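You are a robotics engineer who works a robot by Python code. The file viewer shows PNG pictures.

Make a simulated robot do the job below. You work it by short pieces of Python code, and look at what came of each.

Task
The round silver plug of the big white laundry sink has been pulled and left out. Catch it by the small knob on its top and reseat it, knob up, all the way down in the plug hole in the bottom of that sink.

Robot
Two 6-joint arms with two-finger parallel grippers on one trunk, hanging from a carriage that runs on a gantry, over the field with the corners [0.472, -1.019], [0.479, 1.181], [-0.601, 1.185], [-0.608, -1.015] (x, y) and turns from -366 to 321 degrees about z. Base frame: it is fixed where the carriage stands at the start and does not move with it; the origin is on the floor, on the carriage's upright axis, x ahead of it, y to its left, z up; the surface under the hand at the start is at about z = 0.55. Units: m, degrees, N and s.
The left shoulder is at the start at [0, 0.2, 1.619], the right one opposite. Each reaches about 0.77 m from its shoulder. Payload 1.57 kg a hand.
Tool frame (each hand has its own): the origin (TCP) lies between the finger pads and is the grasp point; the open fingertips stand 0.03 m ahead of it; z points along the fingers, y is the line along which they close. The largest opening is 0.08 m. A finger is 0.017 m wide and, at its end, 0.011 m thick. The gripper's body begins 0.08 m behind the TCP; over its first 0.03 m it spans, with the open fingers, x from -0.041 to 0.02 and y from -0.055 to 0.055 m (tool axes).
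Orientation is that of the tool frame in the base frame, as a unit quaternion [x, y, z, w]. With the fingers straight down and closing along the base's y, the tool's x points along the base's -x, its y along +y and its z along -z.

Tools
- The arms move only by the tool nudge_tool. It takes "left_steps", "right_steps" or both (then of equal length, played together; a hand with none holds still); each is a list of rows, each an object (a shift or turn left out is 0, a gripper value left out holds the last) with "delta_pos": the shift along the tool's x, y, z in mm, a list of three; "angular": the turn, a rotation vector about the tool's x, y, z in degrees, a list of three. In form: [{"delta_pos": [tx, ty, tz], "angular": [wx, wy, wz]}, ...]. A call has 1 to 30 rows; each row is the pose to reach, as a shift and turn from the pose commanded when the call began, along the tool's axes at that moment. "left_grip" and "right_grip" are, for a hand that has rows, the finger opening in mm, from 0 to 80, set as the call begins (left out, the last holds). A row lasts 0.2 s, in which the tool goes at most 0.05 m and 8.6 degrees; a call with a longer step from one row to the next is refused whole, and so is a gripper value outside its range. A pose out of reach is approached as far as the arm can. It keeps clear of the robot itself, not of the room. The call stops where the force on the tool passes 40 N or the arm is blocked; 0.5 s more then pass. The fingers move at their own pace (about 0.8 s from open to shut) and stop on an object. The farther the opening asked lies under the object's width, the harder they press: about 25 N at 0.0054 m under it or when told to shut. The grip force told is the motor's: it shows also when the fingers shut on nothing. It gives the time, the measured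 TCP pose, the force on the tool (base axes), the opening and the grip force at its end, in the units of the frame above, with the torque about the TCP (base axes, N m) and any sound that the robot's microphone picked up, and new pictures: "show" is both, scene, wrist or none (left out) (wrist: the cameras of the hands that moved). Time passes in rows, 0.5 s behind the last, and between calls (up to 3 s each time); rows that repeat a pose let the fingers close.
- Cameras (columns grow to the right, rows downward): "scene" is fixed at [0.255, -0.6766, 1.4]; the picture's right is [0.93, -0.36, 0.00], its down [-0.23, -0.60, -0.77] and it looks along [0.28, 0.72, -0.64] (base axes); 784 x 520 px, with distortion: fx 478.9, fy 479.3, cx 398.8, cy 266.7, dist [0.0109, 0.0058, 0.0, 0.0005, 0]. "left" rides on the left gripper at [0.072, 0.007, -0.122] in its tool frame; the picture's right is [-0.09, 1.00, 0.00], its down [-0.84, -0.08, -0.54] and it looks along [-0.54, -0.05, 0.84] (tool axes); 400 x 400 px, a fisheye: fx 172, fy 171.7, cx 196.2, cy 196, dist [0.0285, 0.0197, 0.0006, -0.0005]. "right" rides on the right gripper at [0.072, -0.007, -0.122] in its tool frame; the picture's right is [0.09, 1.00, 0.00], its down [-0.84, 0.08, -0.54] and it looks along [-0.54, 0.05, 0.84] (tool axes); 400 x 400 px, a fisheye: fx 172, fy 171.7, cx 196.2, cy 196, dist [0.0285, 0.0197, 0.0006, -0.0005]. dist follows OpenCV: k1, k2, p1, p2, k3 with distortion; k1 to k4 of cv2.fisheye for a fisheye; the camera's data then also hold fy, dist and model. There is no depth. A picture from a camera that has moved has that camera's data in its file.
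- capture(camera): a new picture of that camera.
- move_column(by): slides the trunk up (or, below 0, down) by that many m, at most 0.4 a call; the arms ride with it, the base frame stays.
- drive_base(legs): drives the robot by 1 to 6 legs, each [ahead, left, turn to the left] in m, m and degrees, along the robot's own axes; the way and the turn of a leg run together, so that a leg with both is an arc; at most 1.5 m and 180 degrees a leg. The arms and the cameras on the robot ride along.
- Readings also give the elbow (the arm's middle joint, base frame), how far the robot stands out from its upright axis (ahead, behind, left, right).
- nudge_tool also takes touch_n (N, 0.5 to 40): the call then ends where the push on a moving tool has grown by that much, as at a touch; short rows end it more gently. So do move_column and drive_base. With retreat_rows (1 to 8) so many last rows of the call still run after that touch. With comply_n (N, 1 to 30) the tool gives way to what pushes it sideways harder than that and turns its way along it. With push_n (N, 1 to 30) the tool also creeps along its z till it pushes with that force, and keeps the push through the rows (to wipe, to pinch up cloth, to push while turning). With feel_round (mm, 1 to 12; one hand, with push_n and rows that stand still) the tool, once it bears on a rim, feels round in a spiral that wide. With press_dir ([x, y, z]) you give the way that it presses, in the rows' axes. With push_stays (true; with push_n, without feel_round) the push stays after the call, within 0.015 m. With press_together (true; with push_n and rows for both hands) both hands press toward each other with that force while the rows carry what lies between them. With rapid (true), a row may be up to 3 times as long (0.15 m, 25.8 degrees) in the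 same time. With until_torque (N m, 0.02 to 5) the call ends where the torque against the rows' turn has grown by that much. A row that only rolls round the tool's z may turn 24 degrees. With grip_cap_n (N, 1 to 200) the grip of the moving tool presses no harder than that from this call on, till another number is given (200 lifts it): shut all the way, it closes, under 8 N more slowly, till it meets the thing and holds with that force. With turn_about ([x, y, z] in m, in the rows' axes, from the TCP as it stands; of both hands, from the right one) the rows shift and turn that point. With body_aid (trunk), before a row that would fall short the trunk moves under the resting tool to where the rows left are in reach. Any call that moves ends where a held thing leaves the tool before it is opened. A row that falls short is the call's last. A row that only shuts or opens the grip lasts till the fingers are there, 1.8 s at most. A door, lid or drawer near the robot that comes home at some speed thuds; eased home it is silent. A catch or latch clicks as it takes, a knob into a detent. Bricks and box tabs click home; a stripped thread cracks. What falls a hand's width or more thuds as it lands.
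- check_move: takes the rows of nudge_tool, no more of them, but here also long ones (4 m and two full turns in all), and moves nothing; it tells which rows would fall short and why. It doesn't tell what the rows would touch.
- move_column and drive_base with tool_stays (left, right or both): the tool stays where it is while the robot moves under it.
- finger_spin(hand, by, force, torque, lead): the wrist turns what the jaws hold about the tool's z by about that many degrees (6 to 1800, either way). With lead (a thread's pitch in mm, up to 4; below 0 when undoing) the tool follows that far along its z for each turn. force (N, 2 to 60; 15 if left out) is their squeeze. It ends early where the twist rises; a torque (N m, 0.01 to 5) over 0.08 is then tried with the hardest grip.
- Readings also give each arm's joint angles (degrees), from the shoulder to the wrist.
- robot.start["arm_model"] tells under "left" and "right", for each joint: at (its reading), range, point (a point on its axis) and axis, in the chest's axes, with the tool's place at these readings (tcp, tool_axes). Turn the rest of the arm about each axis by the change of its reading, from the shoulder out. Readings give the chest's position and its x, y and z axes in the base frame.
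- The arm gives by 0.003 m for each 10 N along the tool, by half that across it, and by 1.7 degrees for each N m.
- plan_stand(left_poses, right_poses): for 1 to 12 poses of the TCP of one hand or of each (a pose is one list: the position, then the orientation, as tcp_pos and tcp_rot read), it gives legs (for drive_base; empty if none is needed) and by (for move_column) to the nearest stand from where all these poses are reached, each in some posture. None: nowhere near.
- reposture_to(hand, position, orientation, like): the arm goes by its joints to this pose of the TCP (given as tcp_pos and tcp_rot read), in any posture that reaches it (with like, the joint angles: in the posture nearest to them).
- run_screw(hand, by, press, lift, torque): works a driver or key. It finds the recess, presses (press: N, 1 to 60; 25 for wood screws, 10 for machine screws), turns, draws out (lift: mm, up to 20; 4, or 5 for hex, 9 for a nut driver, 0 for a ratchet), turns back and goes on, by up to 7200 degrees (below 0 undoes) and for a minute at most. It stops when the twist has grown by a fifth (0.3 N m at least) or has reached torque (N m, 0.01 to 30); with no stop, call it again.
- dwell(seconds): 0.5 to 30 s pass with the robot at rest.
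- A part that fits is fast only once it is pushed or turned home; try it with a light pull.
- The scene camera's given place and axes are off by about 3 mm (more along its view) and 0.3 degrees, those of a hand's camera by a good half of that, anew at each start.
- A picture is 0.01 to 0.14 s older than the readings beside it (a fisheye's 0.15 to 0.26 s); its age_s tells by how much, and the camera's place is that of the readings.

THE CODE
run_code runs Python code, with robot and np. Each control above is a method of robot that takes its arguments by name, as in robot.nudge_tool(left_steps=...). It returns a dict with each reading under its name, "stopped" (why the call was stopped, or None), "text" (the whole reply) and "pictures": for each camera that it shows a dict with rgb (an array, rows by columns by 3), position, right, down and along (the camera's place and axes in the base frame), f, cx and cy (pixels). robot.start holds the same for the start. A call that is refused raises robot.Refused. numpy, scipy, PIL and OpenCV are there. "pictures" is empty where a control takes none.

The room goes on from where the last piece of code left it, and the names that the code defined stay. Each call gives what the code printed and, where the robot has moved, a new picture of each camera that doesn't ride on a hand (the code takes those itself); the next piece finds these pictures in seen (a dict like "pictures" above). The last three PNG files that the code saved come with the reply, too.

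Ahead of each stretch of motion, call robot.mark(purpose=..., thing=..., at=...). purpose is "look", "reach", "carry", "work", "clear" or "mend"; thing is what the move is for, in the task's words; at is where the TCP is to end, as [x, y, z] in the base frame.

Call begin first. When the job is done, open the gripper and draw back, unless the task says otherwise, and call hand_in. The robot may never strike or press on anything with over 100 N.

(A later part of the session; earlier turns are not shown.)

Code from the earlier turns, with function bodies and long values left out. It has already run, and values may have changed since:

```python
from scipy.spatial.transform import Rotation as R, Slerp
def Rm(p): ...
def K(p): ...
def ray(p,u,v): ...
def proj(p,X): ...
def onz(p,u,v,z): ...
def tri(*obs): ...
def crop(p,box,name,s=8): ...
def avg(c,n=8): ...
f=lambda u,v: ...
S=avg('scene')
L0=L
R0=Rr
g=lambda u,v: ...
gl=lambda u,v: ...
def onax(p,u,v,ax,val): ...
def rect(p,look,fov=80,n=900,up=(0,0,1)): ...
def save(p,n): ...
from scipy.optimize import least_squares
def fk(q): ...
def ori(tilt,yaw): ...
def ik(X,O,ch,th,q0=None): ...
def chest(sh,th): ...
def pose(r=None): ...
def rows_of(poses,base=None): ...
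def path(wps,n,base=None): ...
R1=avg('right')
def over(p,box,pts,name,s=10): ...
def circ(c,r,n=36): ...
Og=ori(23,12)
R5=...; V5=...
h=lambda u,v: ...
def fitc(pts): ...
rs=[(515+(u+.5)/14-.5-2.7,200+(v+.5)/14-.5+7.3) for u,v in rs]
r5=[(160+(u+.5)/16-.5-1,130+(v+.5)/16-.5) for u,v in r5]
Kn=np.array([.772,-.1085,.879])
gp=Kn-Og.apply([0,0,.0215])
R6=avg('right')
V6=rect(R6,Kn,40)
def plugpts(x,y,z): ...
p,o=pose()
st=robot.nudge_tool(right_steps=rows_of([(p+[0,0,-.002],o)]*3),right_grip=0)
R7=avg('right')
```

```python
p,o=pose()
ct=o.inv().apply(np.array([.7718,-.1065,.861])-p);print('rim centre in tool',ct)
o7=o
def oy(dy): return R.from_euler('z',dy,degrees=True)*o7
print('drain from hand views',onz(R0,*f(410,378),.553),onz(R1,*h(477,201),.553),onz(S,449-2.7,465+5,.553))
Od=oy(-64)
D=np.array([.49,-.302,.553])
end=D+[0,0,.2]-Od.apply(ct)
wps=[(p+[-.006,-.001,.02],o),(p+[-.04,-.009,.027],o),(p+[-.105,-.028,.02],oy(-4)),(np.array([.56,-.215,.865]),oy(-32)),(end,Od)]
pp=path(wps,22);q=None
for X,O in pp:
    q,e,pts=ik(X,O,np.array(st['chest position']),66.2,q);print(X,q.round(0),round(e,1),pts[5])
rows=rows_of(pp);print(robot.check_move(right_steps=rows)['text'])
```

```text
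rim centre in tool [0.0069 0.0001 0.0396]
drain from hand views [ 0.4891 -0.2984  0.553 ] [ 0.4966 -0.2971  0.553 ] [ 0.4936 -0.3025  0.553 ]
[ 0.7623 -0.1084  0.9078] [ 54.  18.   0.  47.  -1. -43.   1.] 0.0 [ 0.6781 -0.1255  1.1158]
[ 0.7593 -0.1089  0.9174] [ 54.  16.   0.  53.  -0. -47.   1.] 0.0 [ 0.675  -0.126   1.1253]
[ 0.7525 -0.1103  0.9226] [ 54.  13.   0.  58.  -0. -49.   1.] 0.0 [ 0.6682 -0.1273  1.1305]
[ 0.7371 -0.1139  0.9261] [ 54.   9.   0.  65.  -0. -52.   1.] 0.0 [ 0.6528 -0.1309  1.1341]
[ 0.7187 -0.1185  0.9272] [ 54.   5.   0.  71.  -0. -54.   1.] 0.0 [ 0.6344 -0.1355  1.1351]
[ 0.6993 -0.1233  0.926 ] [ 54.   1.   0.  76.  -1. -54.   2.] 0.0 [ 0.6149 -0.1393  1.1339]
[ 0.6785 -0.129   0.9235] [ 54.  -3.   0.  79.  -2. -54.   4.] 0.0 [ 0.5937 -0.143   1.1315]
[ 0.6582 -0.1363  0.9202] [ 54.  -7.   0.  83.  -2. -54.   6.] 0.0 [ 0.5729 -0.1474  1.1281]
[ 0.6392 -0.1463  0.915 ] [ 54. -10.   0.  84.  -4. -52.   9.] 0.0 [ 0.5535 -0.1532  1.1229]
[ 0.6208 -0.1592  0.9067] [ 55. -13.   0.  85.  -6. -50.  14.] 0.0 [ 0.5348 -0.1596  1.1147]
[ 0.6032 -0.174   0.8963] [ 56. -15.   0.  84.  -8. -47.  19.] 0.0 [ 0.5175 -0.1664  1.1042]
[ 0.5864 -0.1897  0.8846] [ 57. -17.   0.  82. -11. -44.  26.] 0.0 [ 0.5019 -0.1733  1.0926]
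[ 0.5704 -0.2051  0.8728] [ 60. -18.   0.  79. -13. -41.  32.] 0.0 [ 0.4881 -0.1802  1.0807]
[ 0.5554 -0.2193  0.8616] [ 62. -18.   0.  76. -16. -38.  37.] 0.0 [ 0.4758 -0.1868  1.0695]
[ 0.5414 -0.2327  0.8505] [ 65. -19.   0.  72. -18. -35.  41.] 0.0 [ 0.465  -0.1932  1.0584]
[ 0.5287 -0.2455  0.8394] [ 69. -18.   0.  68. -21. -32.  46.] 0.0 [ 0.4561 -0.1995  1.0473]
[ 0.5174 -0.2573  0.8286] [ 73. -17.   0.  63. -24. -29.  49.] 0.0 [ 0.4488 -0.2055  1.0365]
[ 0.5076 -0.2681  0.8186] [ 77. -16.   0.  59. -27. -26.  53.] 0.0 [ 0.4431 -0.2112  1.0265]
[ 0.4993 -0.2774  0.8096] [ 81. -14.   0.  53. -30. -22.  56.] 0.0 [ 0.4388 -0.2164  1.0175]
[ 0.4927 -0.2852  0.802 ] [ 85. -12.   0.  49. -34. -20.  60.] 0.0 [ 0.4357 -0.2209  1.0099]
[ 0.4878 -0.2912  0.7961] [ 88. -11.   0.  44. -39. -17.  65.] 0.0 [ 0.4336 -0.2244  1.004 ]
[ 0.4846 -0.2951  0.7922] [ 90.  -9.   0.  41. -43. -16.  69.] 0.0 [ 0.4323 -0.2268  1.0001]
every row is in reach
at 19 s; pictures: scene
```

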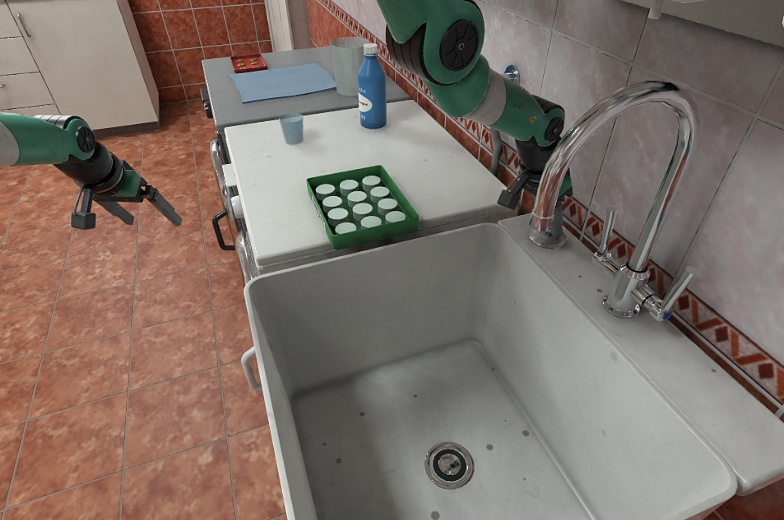

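```python
D=np.array([.493,-.299,.553])
end=D+[0,0,.272]-Od.apply(ct)
wps=[(p+[-.006,-.001,.02],o),(p+[-.04,-.009,.027],o),(p+[-.105,-.032,.021],oy(-6)),(np.array([.57,-.21,.895]),oy(-33)),(end,Od)]
pp=path(wps,20);rows=rows_of(pp);c=robot.check_move(right_steps=rows);print(c['text'])
if 'every row' in c['text']:
    robot.mark(purpose='carry',thing='round silver plug',at=end.tolist())
    st=robot.nudge_tool(right_steps=rows);print(st['text'])
    R8=avg('right');crop(R8,(0,0,400,400),'a.png',3);crop(R8,(150,120,245,205),'b.png',12)
    L8=avg('left');crop(L8,(0,0,400,400),'c.png',2)
```

```text
every row is in reach
time: 23.7
left_tcp_pos: [0.0872, 0.1757, 0.9018]
left_tcp_rot: [-0.53, 0.811, 0.136, 0.207]
left_force: [-0.4, 0.4, 0.1]
left_ft_torque: [0.02, 0.04, 0.04]
left_gripper_width: 0.0799
left_gripper_force: 0.0
left_joint angles: [0.0, -21.4, 0.0, 86.9, 0.1, -36.8, -0.1]
left_elbow: [-0.0385, -0.1059, 1.225]
right_tcp_pos: [0.4895, -0.2926, 0.8615]
right_tcp_rot: [0.432, 0.881, -0.085, 0.174]
right_force: [1.1, -1.0, 0.5]
right_ft_torque: [-0.01, -0.03, 0.05]
right_gripper_width: 0.0192
right_gripper_force: 24.9
right_joint angles: [87.3, -23.8, 0.0, 79.0, -19.1, -37.3, 44.7]
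right_elbow: [0.277, -0.1606, 1.2321]
right joints allow a turn about the tool's z of: [130.0, -220.0]
trunk travel left (down, up): [-0.521, 0.115]
robot x, y, heading: [0.1785, -0.1147, 66.0]
stands out: [0.292, 0.138, 0.263, 0.383]
chest position: [0.1773, -0.1146, 1.5223]
chest axes: [[0.4026, 0.9154, 0.0], [-0.9154, 0.4026, 0.0], [0.0, 0.0, 1.0]]
at 24 s; pictures: scene, a.png, b.png, c.png
```

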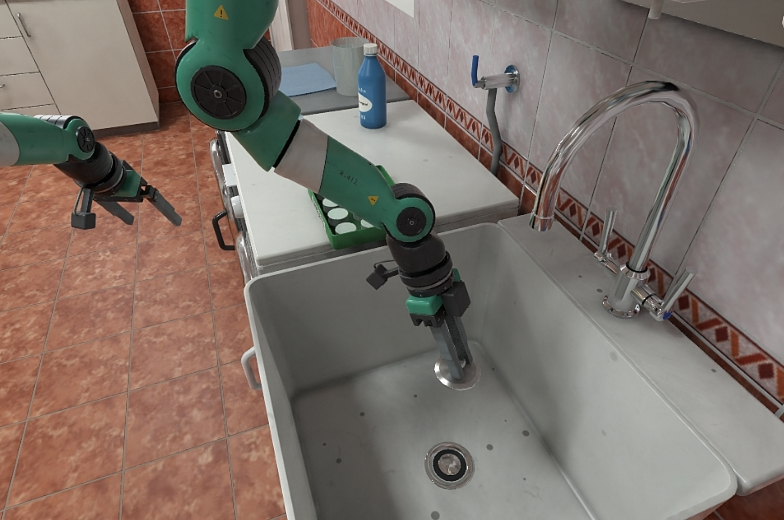

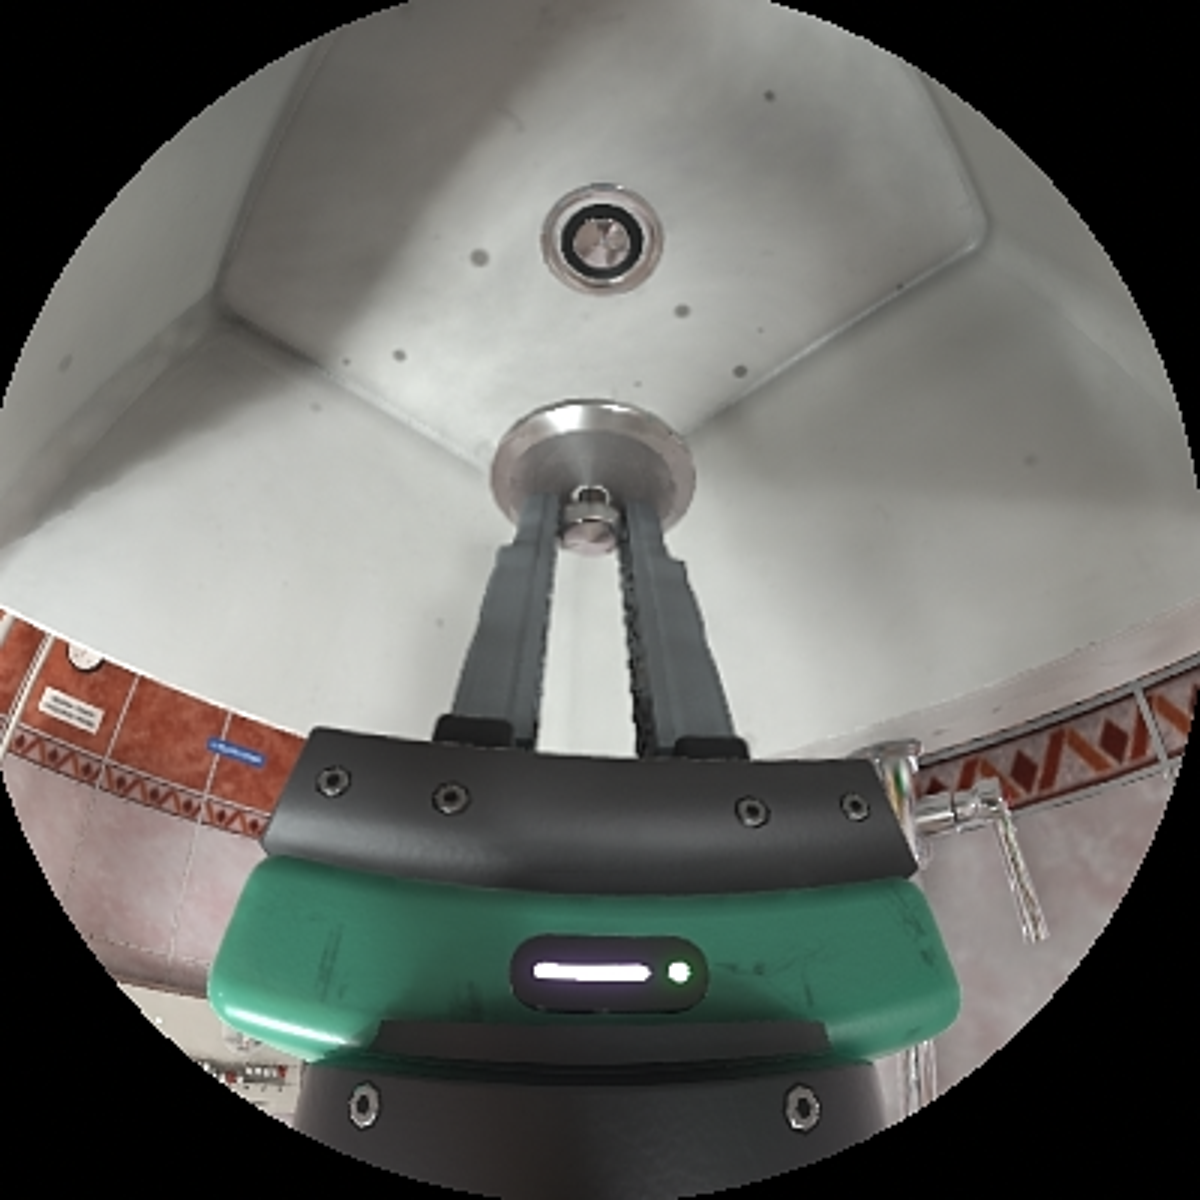

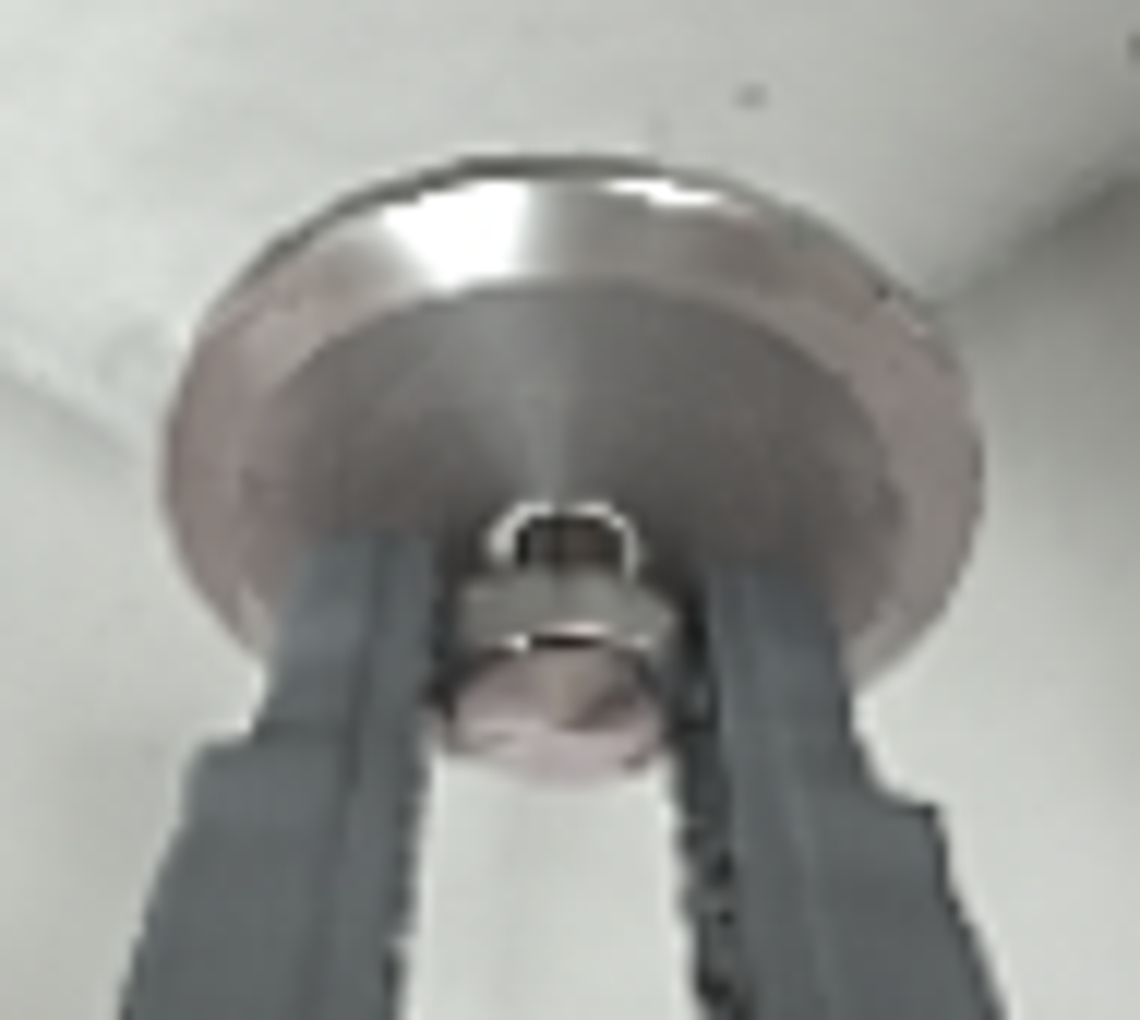

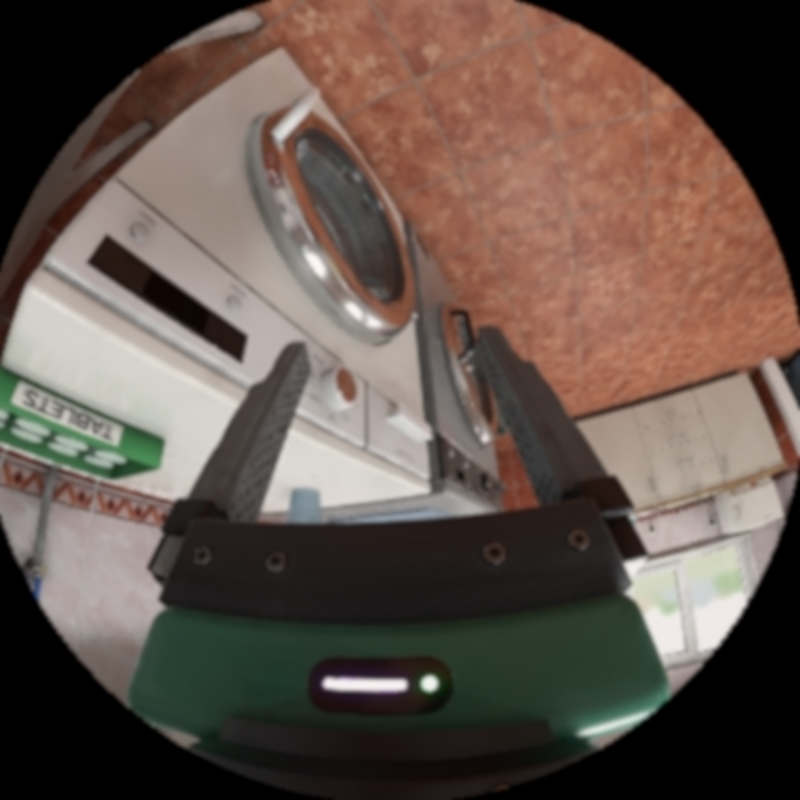

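```python
hd=tri((L0,*f(420,60)),(L8,*g(280,132)));print('handle top',hd)
print('door top',tri((L0,*f(590,120)),(L8,*g(372,315))))
print('drain',onz(R8,*h(602,240),.553))
if hd[0][0]>.16 or hd[0][2]<.62:
    p,o=pose()
    robot.mark(purpose='carry',thing='round silver plug',at=(p+[0,0,-.21]).tolist())
    st=robot.move_column(by=-0.21);print(st['text'])
    R9=avg('right');crop(R9,(150,80,250,190),'a.png',11)
    S9=avg('scene');crop(S9,(405,390,495,500),'b.png',11)
```

```text
handle top (array([0.1695, 0.1407, 0.5792]), [0.021112126825287403, 0.021112126825287448])
door top (array([0.1791, 0.2879, 0.7416]), [0.012319585802107678, 0.012319585802107711])
drain [ 0.4915 -0.2981  0.553 ]
time: 26.9
left_tcp_pos: [0.0876, 0.175, 0.6928]
left_tcp_rot: [-0.53, 0.811, 0.136, 0.207]
left_force: [0.1, 0.5, -0.4]
left_ft_torque: [0.01, 0.0, -0.01]
left_gripper_width: 0.0799
left_gripper_force: 0.2
left_joint angles: [0.1, -21.4, 0.0, 87.2, 0.2, -37.0, -0.2]
left_elbow: [-0.0373, -0.1057, 1.0174]
right_tcp_pos: [0.4887, -0.2903, 0.6514]
right_tcp_rot: [0.432, 0.881, -0.085, 0.174]
right_force: [-0.2, 0.1, -0.6]
right_ft_torque: [-0.01, 0.02, 0.03]
right_gripper_width: 0.0192
right_gripper_force: 24.7
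right_joint angles: [87.4, -23.9, 0.0, 79.2, -19.0, -37.3, 44.5]
right_elbow: [0.272, -0.1629, 1.0208]
trunk travel left (down, up): [-0.311, 0.325]
robot x, y, heading: [0.1785, -0.1147, 66.0]
stands out: [0.292, 0.139, 0.263, 0.383]
chest position: [0.1775, -0.1145, 1.3108]
chest axes: [[0.4026, 0.9154, 0.0], [-0.9154, 0.4026, 0.0], [0.0, 0.0, 1.0]]
at 27 s; pictures: scene, a.png, b.png
```

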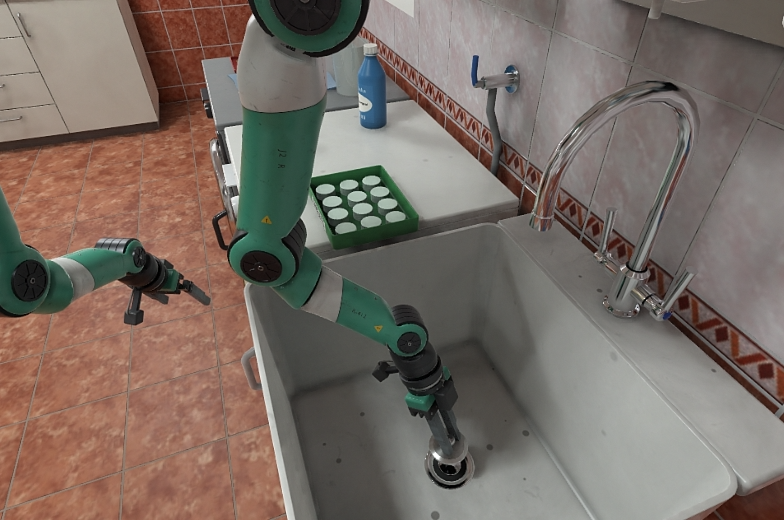

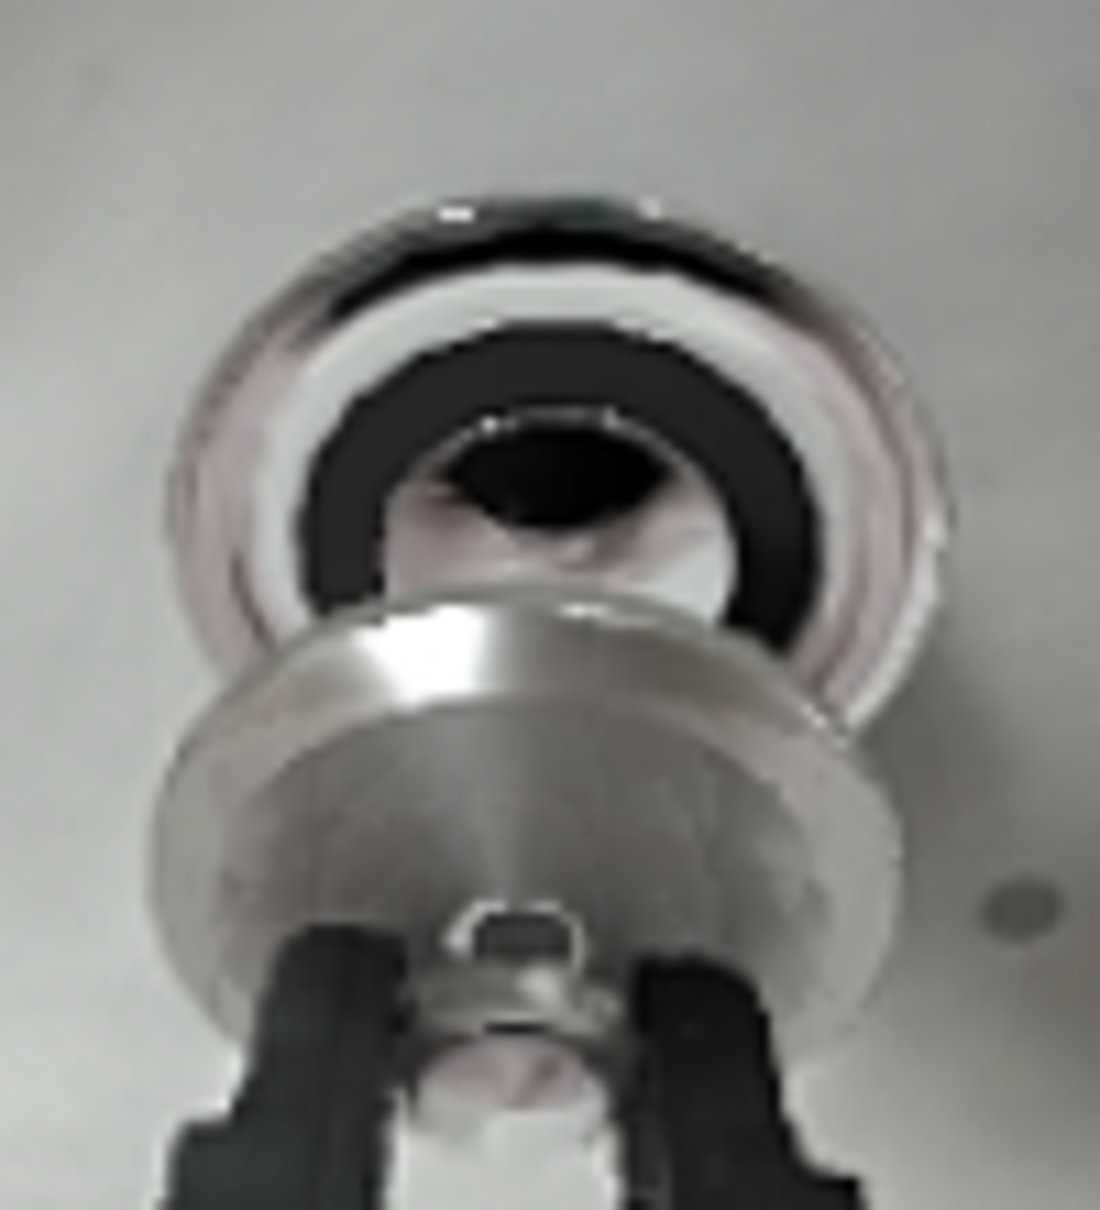

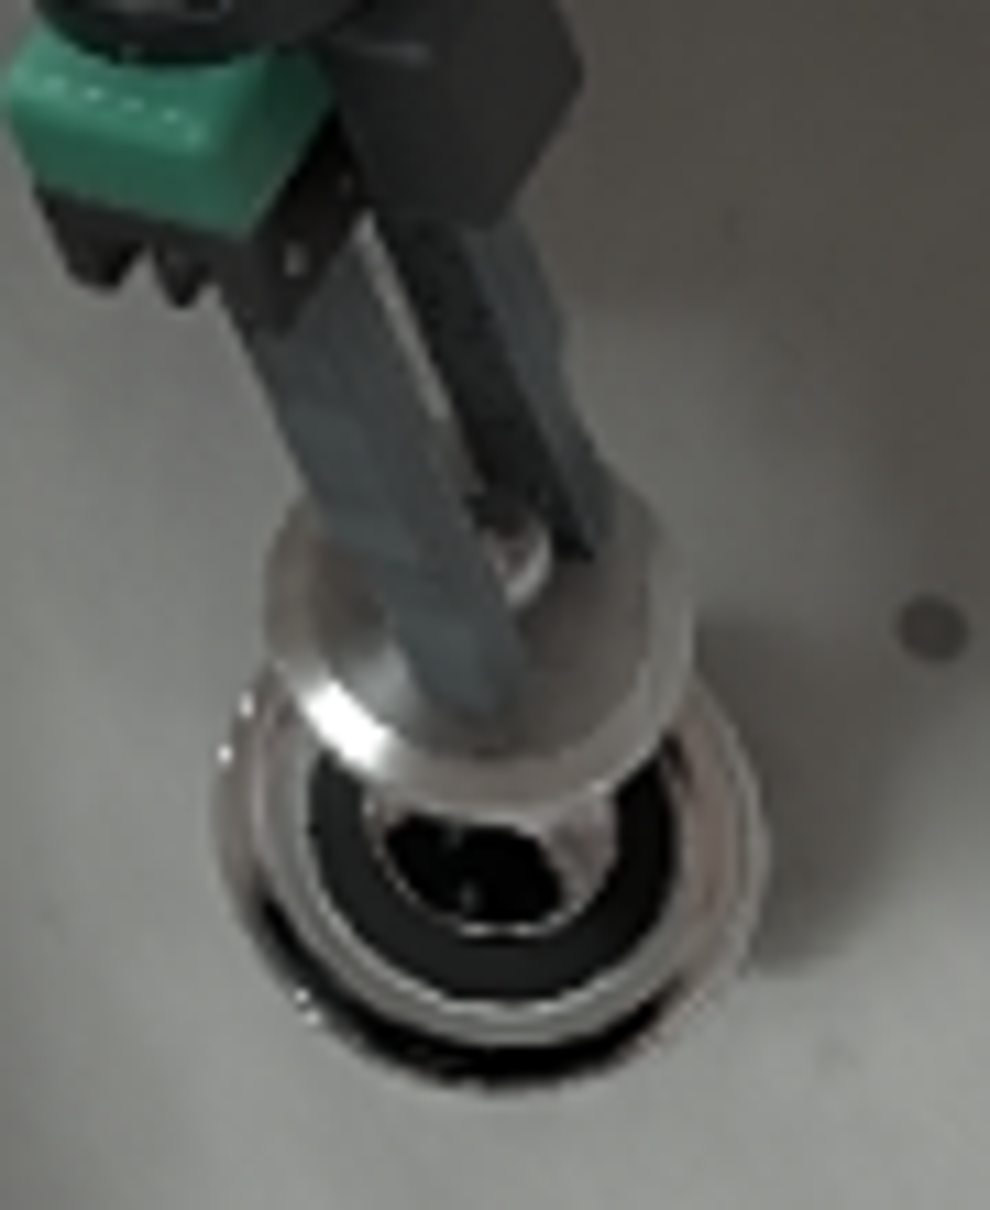

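```python
a9=lambda L_:[(150+(u+.5)/11-.5,80+(v+.5)/11-.5) for u,v in L_]
b9=lambda L_:[(405+(u+.5)/11-.5,390+(v+.5)/11-.5) for u,v in L_]
hOut=a9([(222,680),(180,600),(166,510),(190,410),(260,310),(360,236),(460,202),(560,193),(660,205),(780,258),(880,350),(940,460),(950,550),(920,660),(865,730)])
hBlk=a9([(312,605),(298,540),(310,465),(360,392),(450,338),(560,319),(660,335),(750,390),(810,475),(824,560),(800,645)])
hPlug=a9([(240,1060),(175,970),(148,860),(170,765),(240,675),(350,608),(450,583),(550,580),(660,600),(770,658),(860,750),(902,860),(885,965),(820,1050)])
sOut=b9([(250,690),(215,770),(213,850),(250,960),(330,1042),(430,1085),(520,1092),(620,1068),(710,1000),(760,910),(770,840),(745,740),(705,680)])
sBlk=b9([(315,770),(305,820),(325,895),(380,960),(450,995),(520,1001),(600,975),(660,915),(681,840),(670,760)])
sPlug=b9([(300,495),(268,560),(265,620),(290,700),(350,768),(430,808),(500,818),(580,800),(655,748),(692,670),(692,600),(665,525),(625,478)])
p,o=pose();pc=p+o.apply(ct);print('plug',pc)
for z in(-.003,0,.003): print(pc[2]+z,fitc([onz(R9,*q,pc[2]+z) for q in hPlug]),fitc([onz(S9,*q,pc[2]+z) for q in sPlug]))
for z in(.54,.545,.55,.555,.56):
    print(z,'out',fitc([onz(R9,*q,z) for q in hOut])[0],fitc([onz(S9,*q,z) for q in sOut])[0],'blk',fitc([onz(R9,*q,z) for q in hBlk])[0],fitc([onz(S9,*q,z) for q in sBlk])[0],onz(R8,*h(602,240),z))
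print('spot',tri((R8,*h(682,311)),(R9,*a9([(1021,910)])[0])))
print('plug axis',(o*o7.inv()).apply([0,0,1]))
```

```text
plug [ 0.4941 -0.2971  0.6122]
0.609177943134393 (array([ 0.4929, -0.2979,  0.0352]), np.float64(0.0012566625246230936)) (array([ 0.5007, -0.2872,  0.0349]), np.float64(0.00026820976061824736))
0.612177943134393 (array([ 0.491 , -0.2958,  0.0344]), np.float64(0.0012267946257275217)) (array([ 0.4998, -0.2886,  0.0347]), np.float64(0.0002671923012456598))
0.615177943134393 (array([ 0.4892, -0.2936,  0.0335]), np.float64(0.001196926726334882)) (array([ 0.4988, -0.2901,  0.0346]), np.float64(0.0002661748419647142))
0.54 out [ 0.4997 -0.3021  0.0472] [ 0.5068 -0.2881  0.0471] blk [ 0.4998 -0.3016  0.0318] [ 0.5079 -0.2881  0.032 ] [ 0.4941 -0.3011  0.54  ]
0.545 out [ 0.4975 -0.2996  0.046 ] [ 0.5053 -0.2903  0.0468] blk [ 0.4976 -0.2991  0.031 ] [ 0.5064 -0.2903  0.0318] [ 0.4931 -0.3     0.545 ]
0.55 out [ 0.4953 -0.2972  0.0448] [ 0.5039 -0.2926  0.0465] blk [ 0.4954 -0.2967  0.0302] [ 0.5049 -0.2926  0.0316] [ 0.4921 -0.2988  0.55  ]
0.555 out [ 0.4931 -0.2948  0.0436] [ 0.5024 -0.2949  0.0463] blk [ 0.4932 -0.2943  0.0294] [ 0.5035 -0.2948  0.0314] [ 0.4911 -0.2976  0.555 ]
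0.56 out [ 0.4909 -0.2923  0.0423] [ 0.5009 -0.2971  0.046 ] blk [ 0.491  -0.2919  0.0286] [ 0.502  -0.2971  0.0312] [ 0.4901 -0.2965  0.56  ]
spot (array([ 0.5801, -0.296 ,  0.547 ]), [0.0018253669670868253, 0.00182536696708674])
plug axis [-0.0002 -0.0034  1.    ]
at 27 s; pictures: none, as the robot has not moved
```

```python
t=p+[.0055,-.0027,-.044]
robot.mark(purpose='carry',thing='round silver plug',at=(p+[.0055,-.0027,-.058]).tolist())
st=robot.nudge_tool(right_steps=rows_of(path([(t,o)],6)));print(st['text'])
R10=avg('right');crop(R10,(150,100,250,190),'a.png',11)
S10=avg('scene');crop(S10,(410,420,490,500),'b.png',13)
```

```text
time: 28.7
left_tcp_pos: [0.0875, 0.175, 0.6924]
left_tcp_rot: [-0.53, 0.811, 0.136, 0.207]
left_force: [0.3, 0.9, 0.7]
left_ft_torque: [0.04, 0.01, 0.0]
left_gripper_width: 0.0799
left_gripper_force: 0.0
left_joint angles: [0.1, -21.4, 0.0, 87.0, 0.2, -36.9, -0.2]
left_elbow: [-0.0373, -0.1057, 1.0174]
right_tcp_pos: [0.4945, -0.294, 0.6074]
right_tcp_rot: [0.432, 0.881, -0.085, 0.174]
right_force: [-0.1, -0.1, 0.0]
right_ft_torque: [-0.01, -0.01, 0.0]
right_gripper_width: 0.0192
right_gripper_force: 24.9
right_joint angles: [87.4, -15.3, 0.0, 58.1, -26.9, -25.8, 53.7]
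right_elbow: [0.3142, -0.1779, 1.0108]
right joints allow a turn about the tool's z of: [120.0, -220.0]
trunk travel left (down, up): [-0.311, 0.325]
robot x, y, heading: [0.1785, -0.1147, 66.0]
stands out: [0.292, 0.138, 0.263, 0.388]
chest position: [0.1774, -0.1145, 1.3108]
chest axes: [[0.4026, 0.9154, 0.0], [-0.9154, 0.4026, 0.0001], [0.0, 0.0, 1.0]]
at 29 s; pictures: scene, a.png, b.png
```

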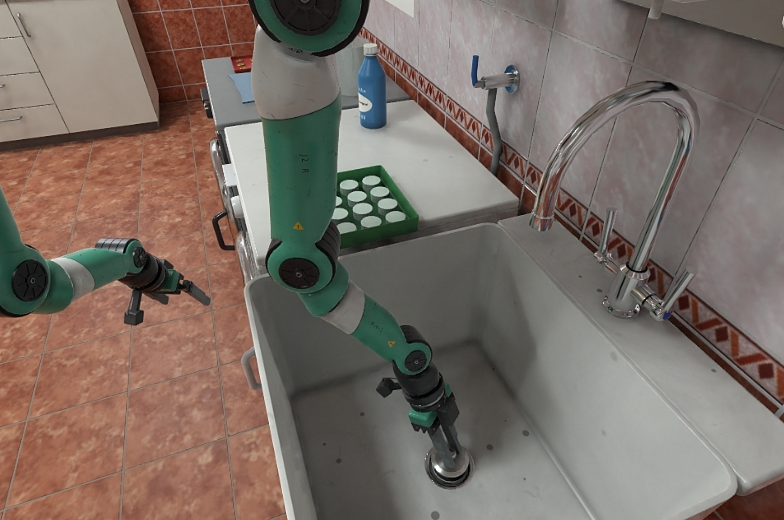

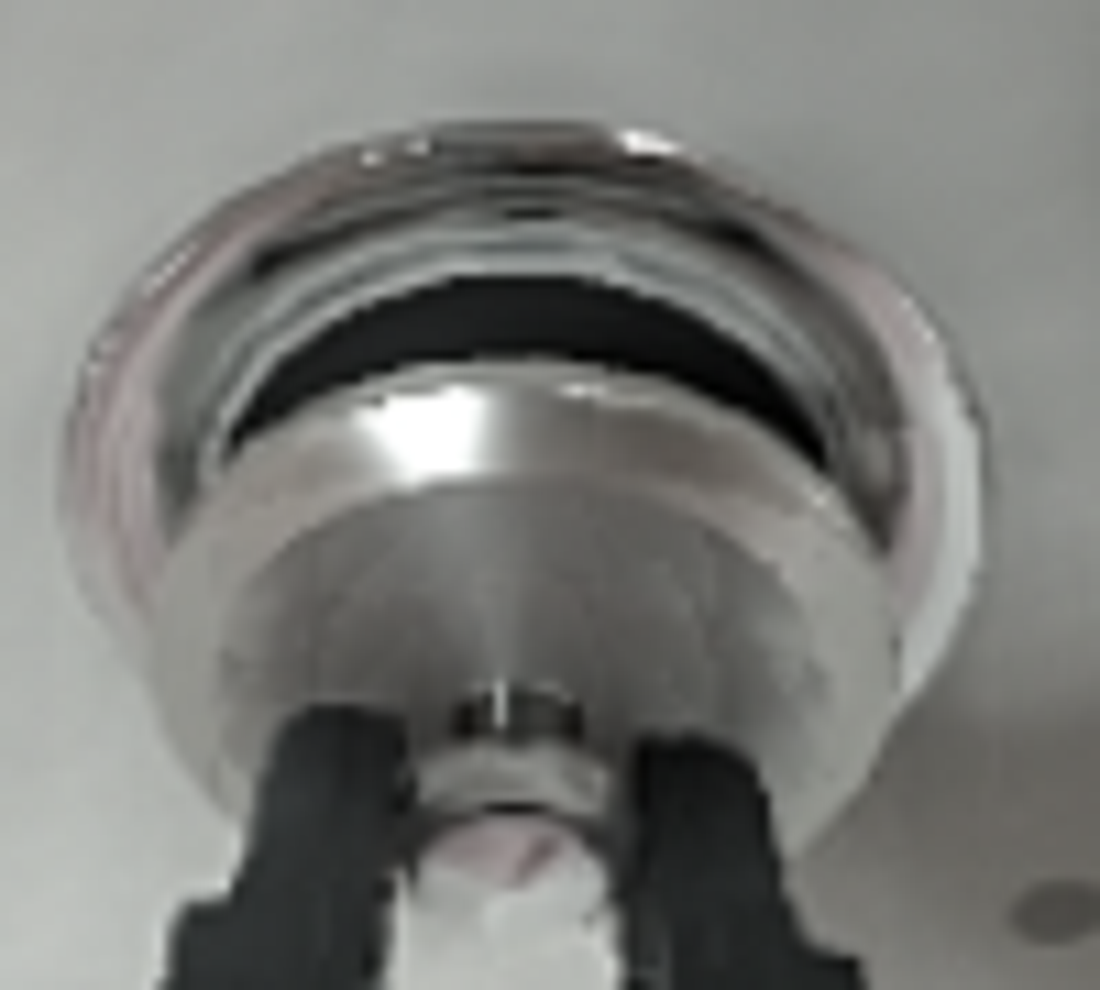

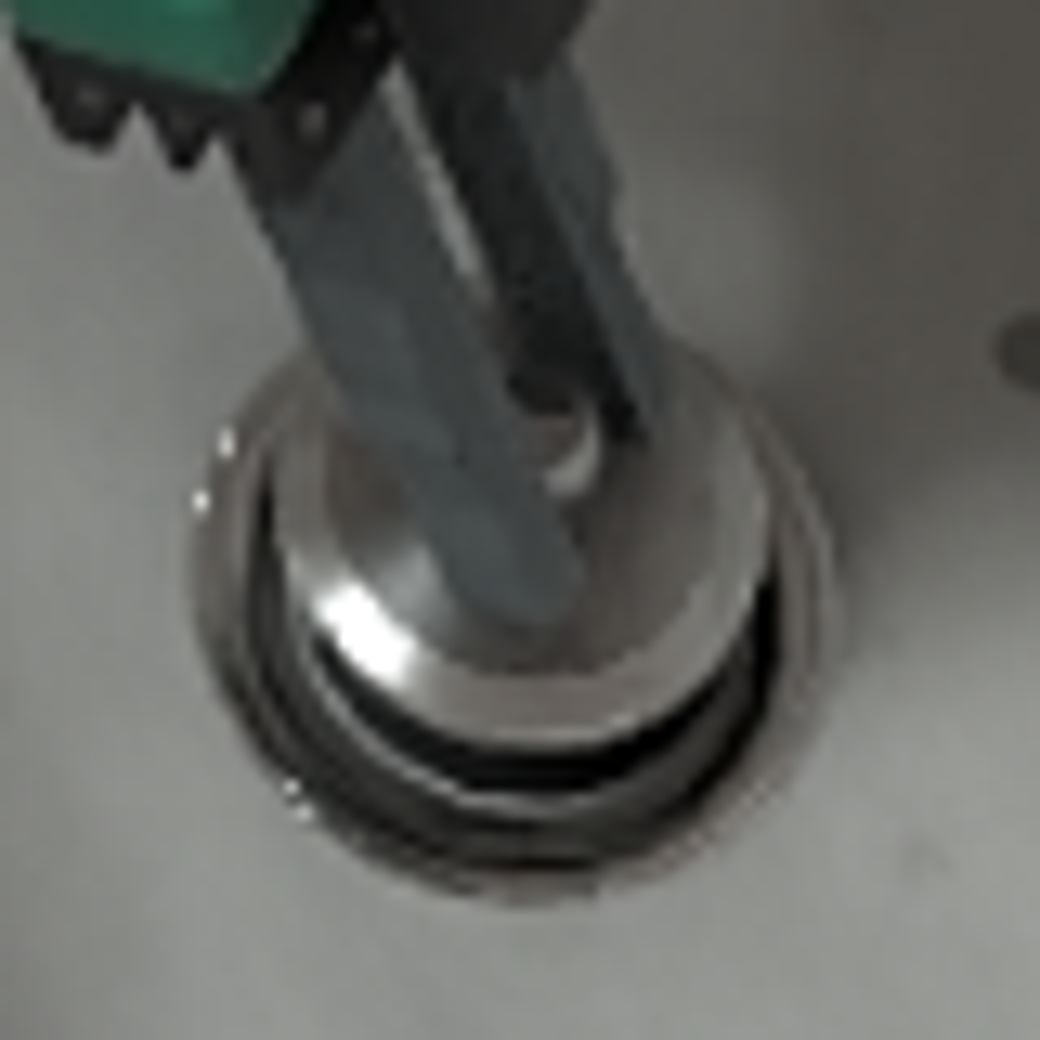

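```python
a10=lambda L_:[(150+(u+.5)/11-.5,100+(v+.5)/11-.5) for u,v in L_]
b10=lambda L_:[(410+(u+.5)/13-.5,420+(v+.5)/13-.5) for u,v in L_]
hOut10=a10([(125,660),(70,570),(57,480),(80,370),(150,265),(260,180),(380,135),(520,119),(650,132),(780,190),(890,278),(965,385),(990,480),(975,600),(925,690)])
sPlug10=b10([(300,380),(274,460),(278,540),(315,625),(380,695),(460,738),(550,750),(640,730),(715,675),(762,590),(773,520),(752,435),(705,370)])
p,o=pose();pc=p+o.apply(ct);print('plug',pc)
ph=fitc([onz(R10,*q,pc[2]) for q in hPlug])[0];ps=fitc([onz(S10,*q,pc[2]) for q in sPlug10])[0];print(ph,ps)
for z in(.542,.545,.548,.551,.554):
    dh=fitc([onz(R10,*q,z) for q in hOut10])[0];ds=fitc([onz(S10,*q,z) for q in sOut])[0]
    print(z,(dh-ph)[:2],dh[2],(ds-ps)[:2],ds[2])
```

```text
plug [ 0.4999 -0.3008  0.5682]
[ 0.4947 -0.2967  0.0345] [ 0.5045 -0.2916  0.035 ]
0.542 [ 0.0028 -0.0043] 0.047368347602796505 [0.0017 0.0026] 0.046975915141109346
0.545 [ 0.0012 -0.0024] 0.046419715808420706 [0.0008 0.0012] 0.04681166368977929
0.548 [-0.0004 -0.0005] 0.04547108401395742 [-0.0001 -0.0001] 0.04664741223834945
0.551 [-0.002   0.0014] 0.044522452219388255 [-0.0009 -0.0015] 0.04648316078688927
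0.554 [-0.0036  0.0033] 0.04357382042504903 [-0.0018 -0.0028] 0.04631890933557934
at 29 s; pictures: none, as the robot has not moved
```

```python
robot.mark(purpose='carry',thing='round silver plug',at=(p+[-.0002,-.0003,-.018]).tolist())
pp=[(p+np.array([-.0002,-.0003,-d/1000]),o) for d in[3,6,8.5]+list(np.arange(10.5,31,1.5))]
st=robot.nudge_tool(right_steps=rows_of(pp),touch_n=7);print(st['text'])
R11=avg('right');crop(R11,(145,110,255,200),'a.png',11)
S11=avg('scene');crop(S11,(410,420,490,500),'b.png',13)
```

```text
time: 31.4
left_tcp_pos: [0.0876, 0.1751, 0.6923]
left_tcp_rot: [-0.53, 0.811, 0.136, 0.207]
left_force: [-1.0, -1.0, -0.2]
left_ft_torque: [0.0, 0.01, -0.01]
left_gripper_width: 0.0799
left_gripper_force: 0.0
left_joint angles: [0.1, -21.4, 0.0, 87.0, 0.2, -36.9, -0.2]
left_elbow: [-0.0373, -0.1057, 1.0174]
right_tcp_pos: [0.4947, -0.2961, 0.5888]
right_tcp_rot: [0.432, 0.881, -0.086, 0.175]
right_force: [0.2, 1.1, 0.5]
right_ft_torque: [0.0, 0.01, 0.0]
right_gripper_width: 0.0192
right_gripper_force: 24.6
right_joint angles: [88.0, -10.5, 0.0, 46.2, -35.4, -19.6, 62.5]
right_elbow: [0.3392, -0.1872, 1.007]
right joints allow a turn about the tool's z of: [110.0, -230.0]
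trunk travel left (down, up): [-0.311, 0.325]
robot x, y, heading: [0.1785, -0.1147, 66.0]
stands out: [0.292, 0.138, 0.263, 0.389]
chest position: [0.1775, -0.1145, 1.3107]
chest axes: [[0.4026, 0.9154, 0.0], [-0.9154, 0.4026, 0.0], [0.0, 0.0, 1.0]]
stopped in row 11 (right hand): the force on the tool changed by as much as was asked; the commanded pose now lies on the row's line, as far along as the tool got
at 31 s; pictures: scene, a.png, b.png
```

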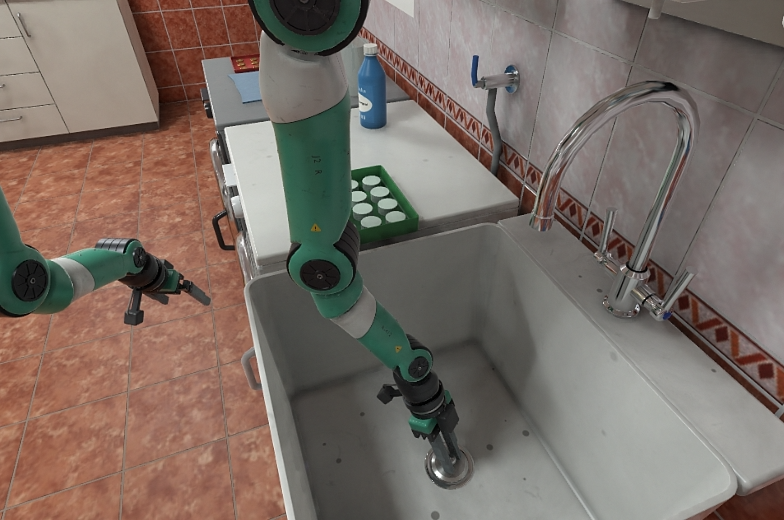

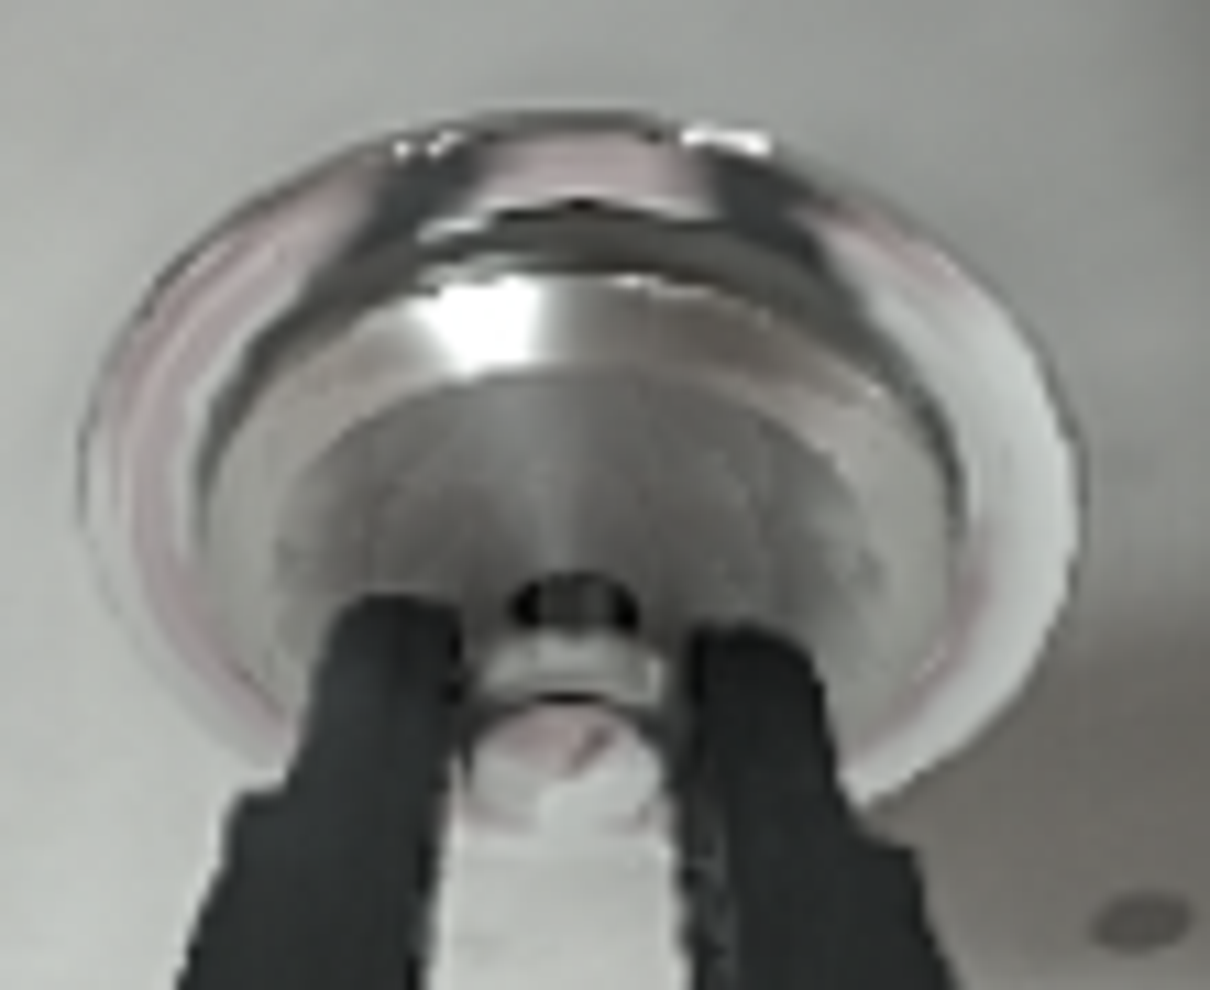

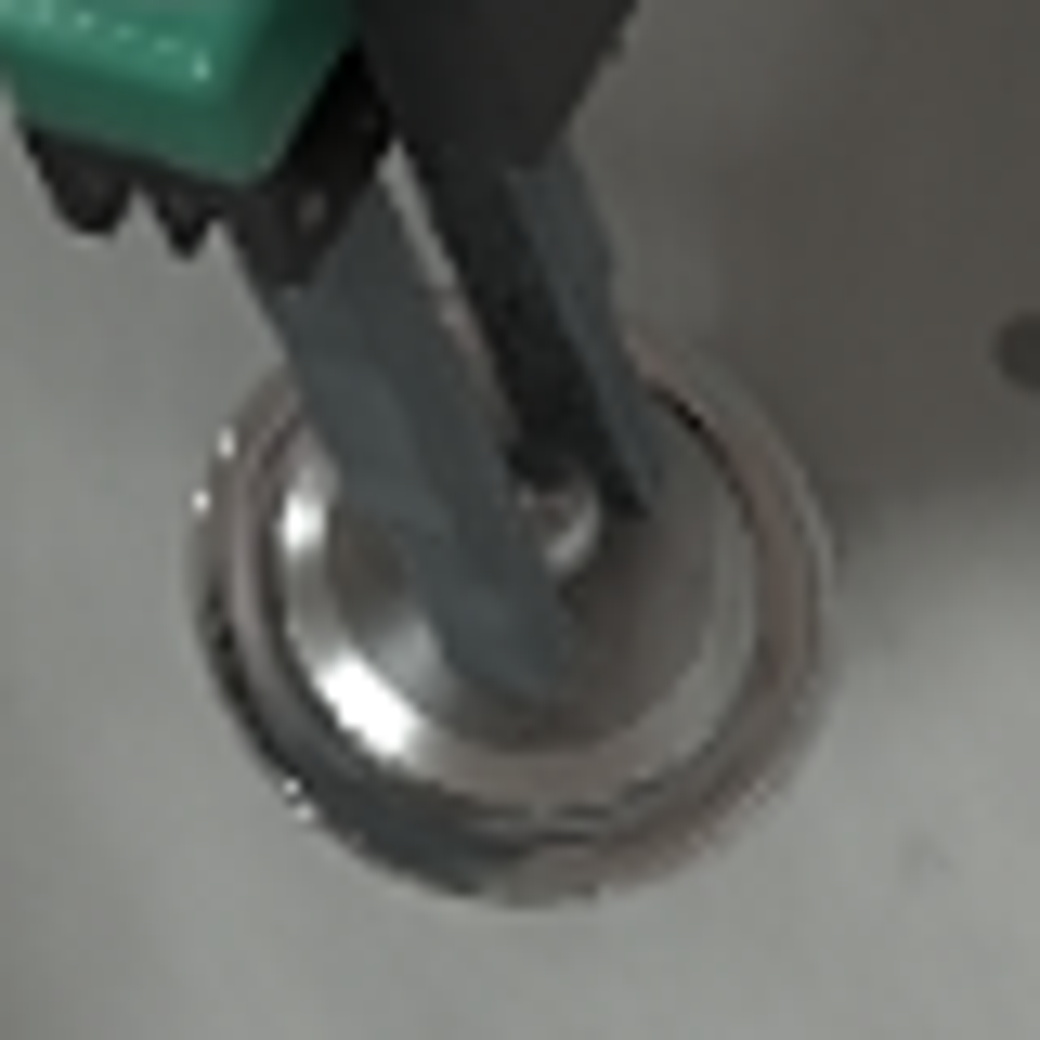

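```python
p,o=pose();p11=p
robot.mark(purpose='work',thing='round silver plug',at=(p+[0,0,-.001]).tolist())
st=robot.nudge_tool(right_steps=[dict(delta_pos=[0,0,0])]*7,push_n=15,press_dir=o.inv().apply([0,0,-1]).tolist());print(st['text'])
R12=avg('right');crop(R12,(145,110,255,200),'a.png',11)
S12=avg('scene');crop(S12,(410,420,490,500),'b.png',13)
```

```text
time: 33.1
left_tcp_pos: [0.0876, 0.1752, 0.6908]
left_tcp_rot: [-0.53, 0.811, 0.136, 0.208]
left_force: [-0.1, 0.1, 0.5]
left_mean force: [-0.11, 0.23, -0.16]
left_ft_torque: [-0.01, 0.02, 0.0]
left_gripper_width: 0.0799
left_gripper_force: 0.2
left_joint angles: [0.1, -21.3, 0.0, 86.8, 0.2, -36.8, -0.2]
left_elbow: [-0.0373, -0.1057, 1.0174]
right_tcp_pos: [0.4935, -0.2966, 0.5866]
right_tcp_rot: [0.432, 0.88, -0.087, 0.178]
right_force: [-3.1, 0.1, 24.7]
right_mean force: [-1.3, 0.38, 14.55]
right_ft_torque: [-0.12, 0.01, 0.02]
right_gripper_width: 0.0192
right_gripper_force: 25.3
right_joint angles: [87.3, -9.9, 0.0, 44.5, -38.6, -18.8, 66.4]
right_elbow: [0.341, -0.1904, 1.0075]
right joints allow a turn about the tool's z of: [100.0, -240.0]
trunk travel left (down, up): [-0.311, 0.325]
robot x, y, heading: [0.1784, -0.1147, 66.0]
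stands out: [0.292, 0.139, 0.262, 0.389]
chest position: [0.1777, -0.115, 1.3111]
chest axes: [[0.4027, 0.9153, -0.0003], [-0.9153, 0.4027, -0.0005], [-0.0003, 0.0005, 1.0]]
at 33 s; pictures: scene, a.png, b.png
```

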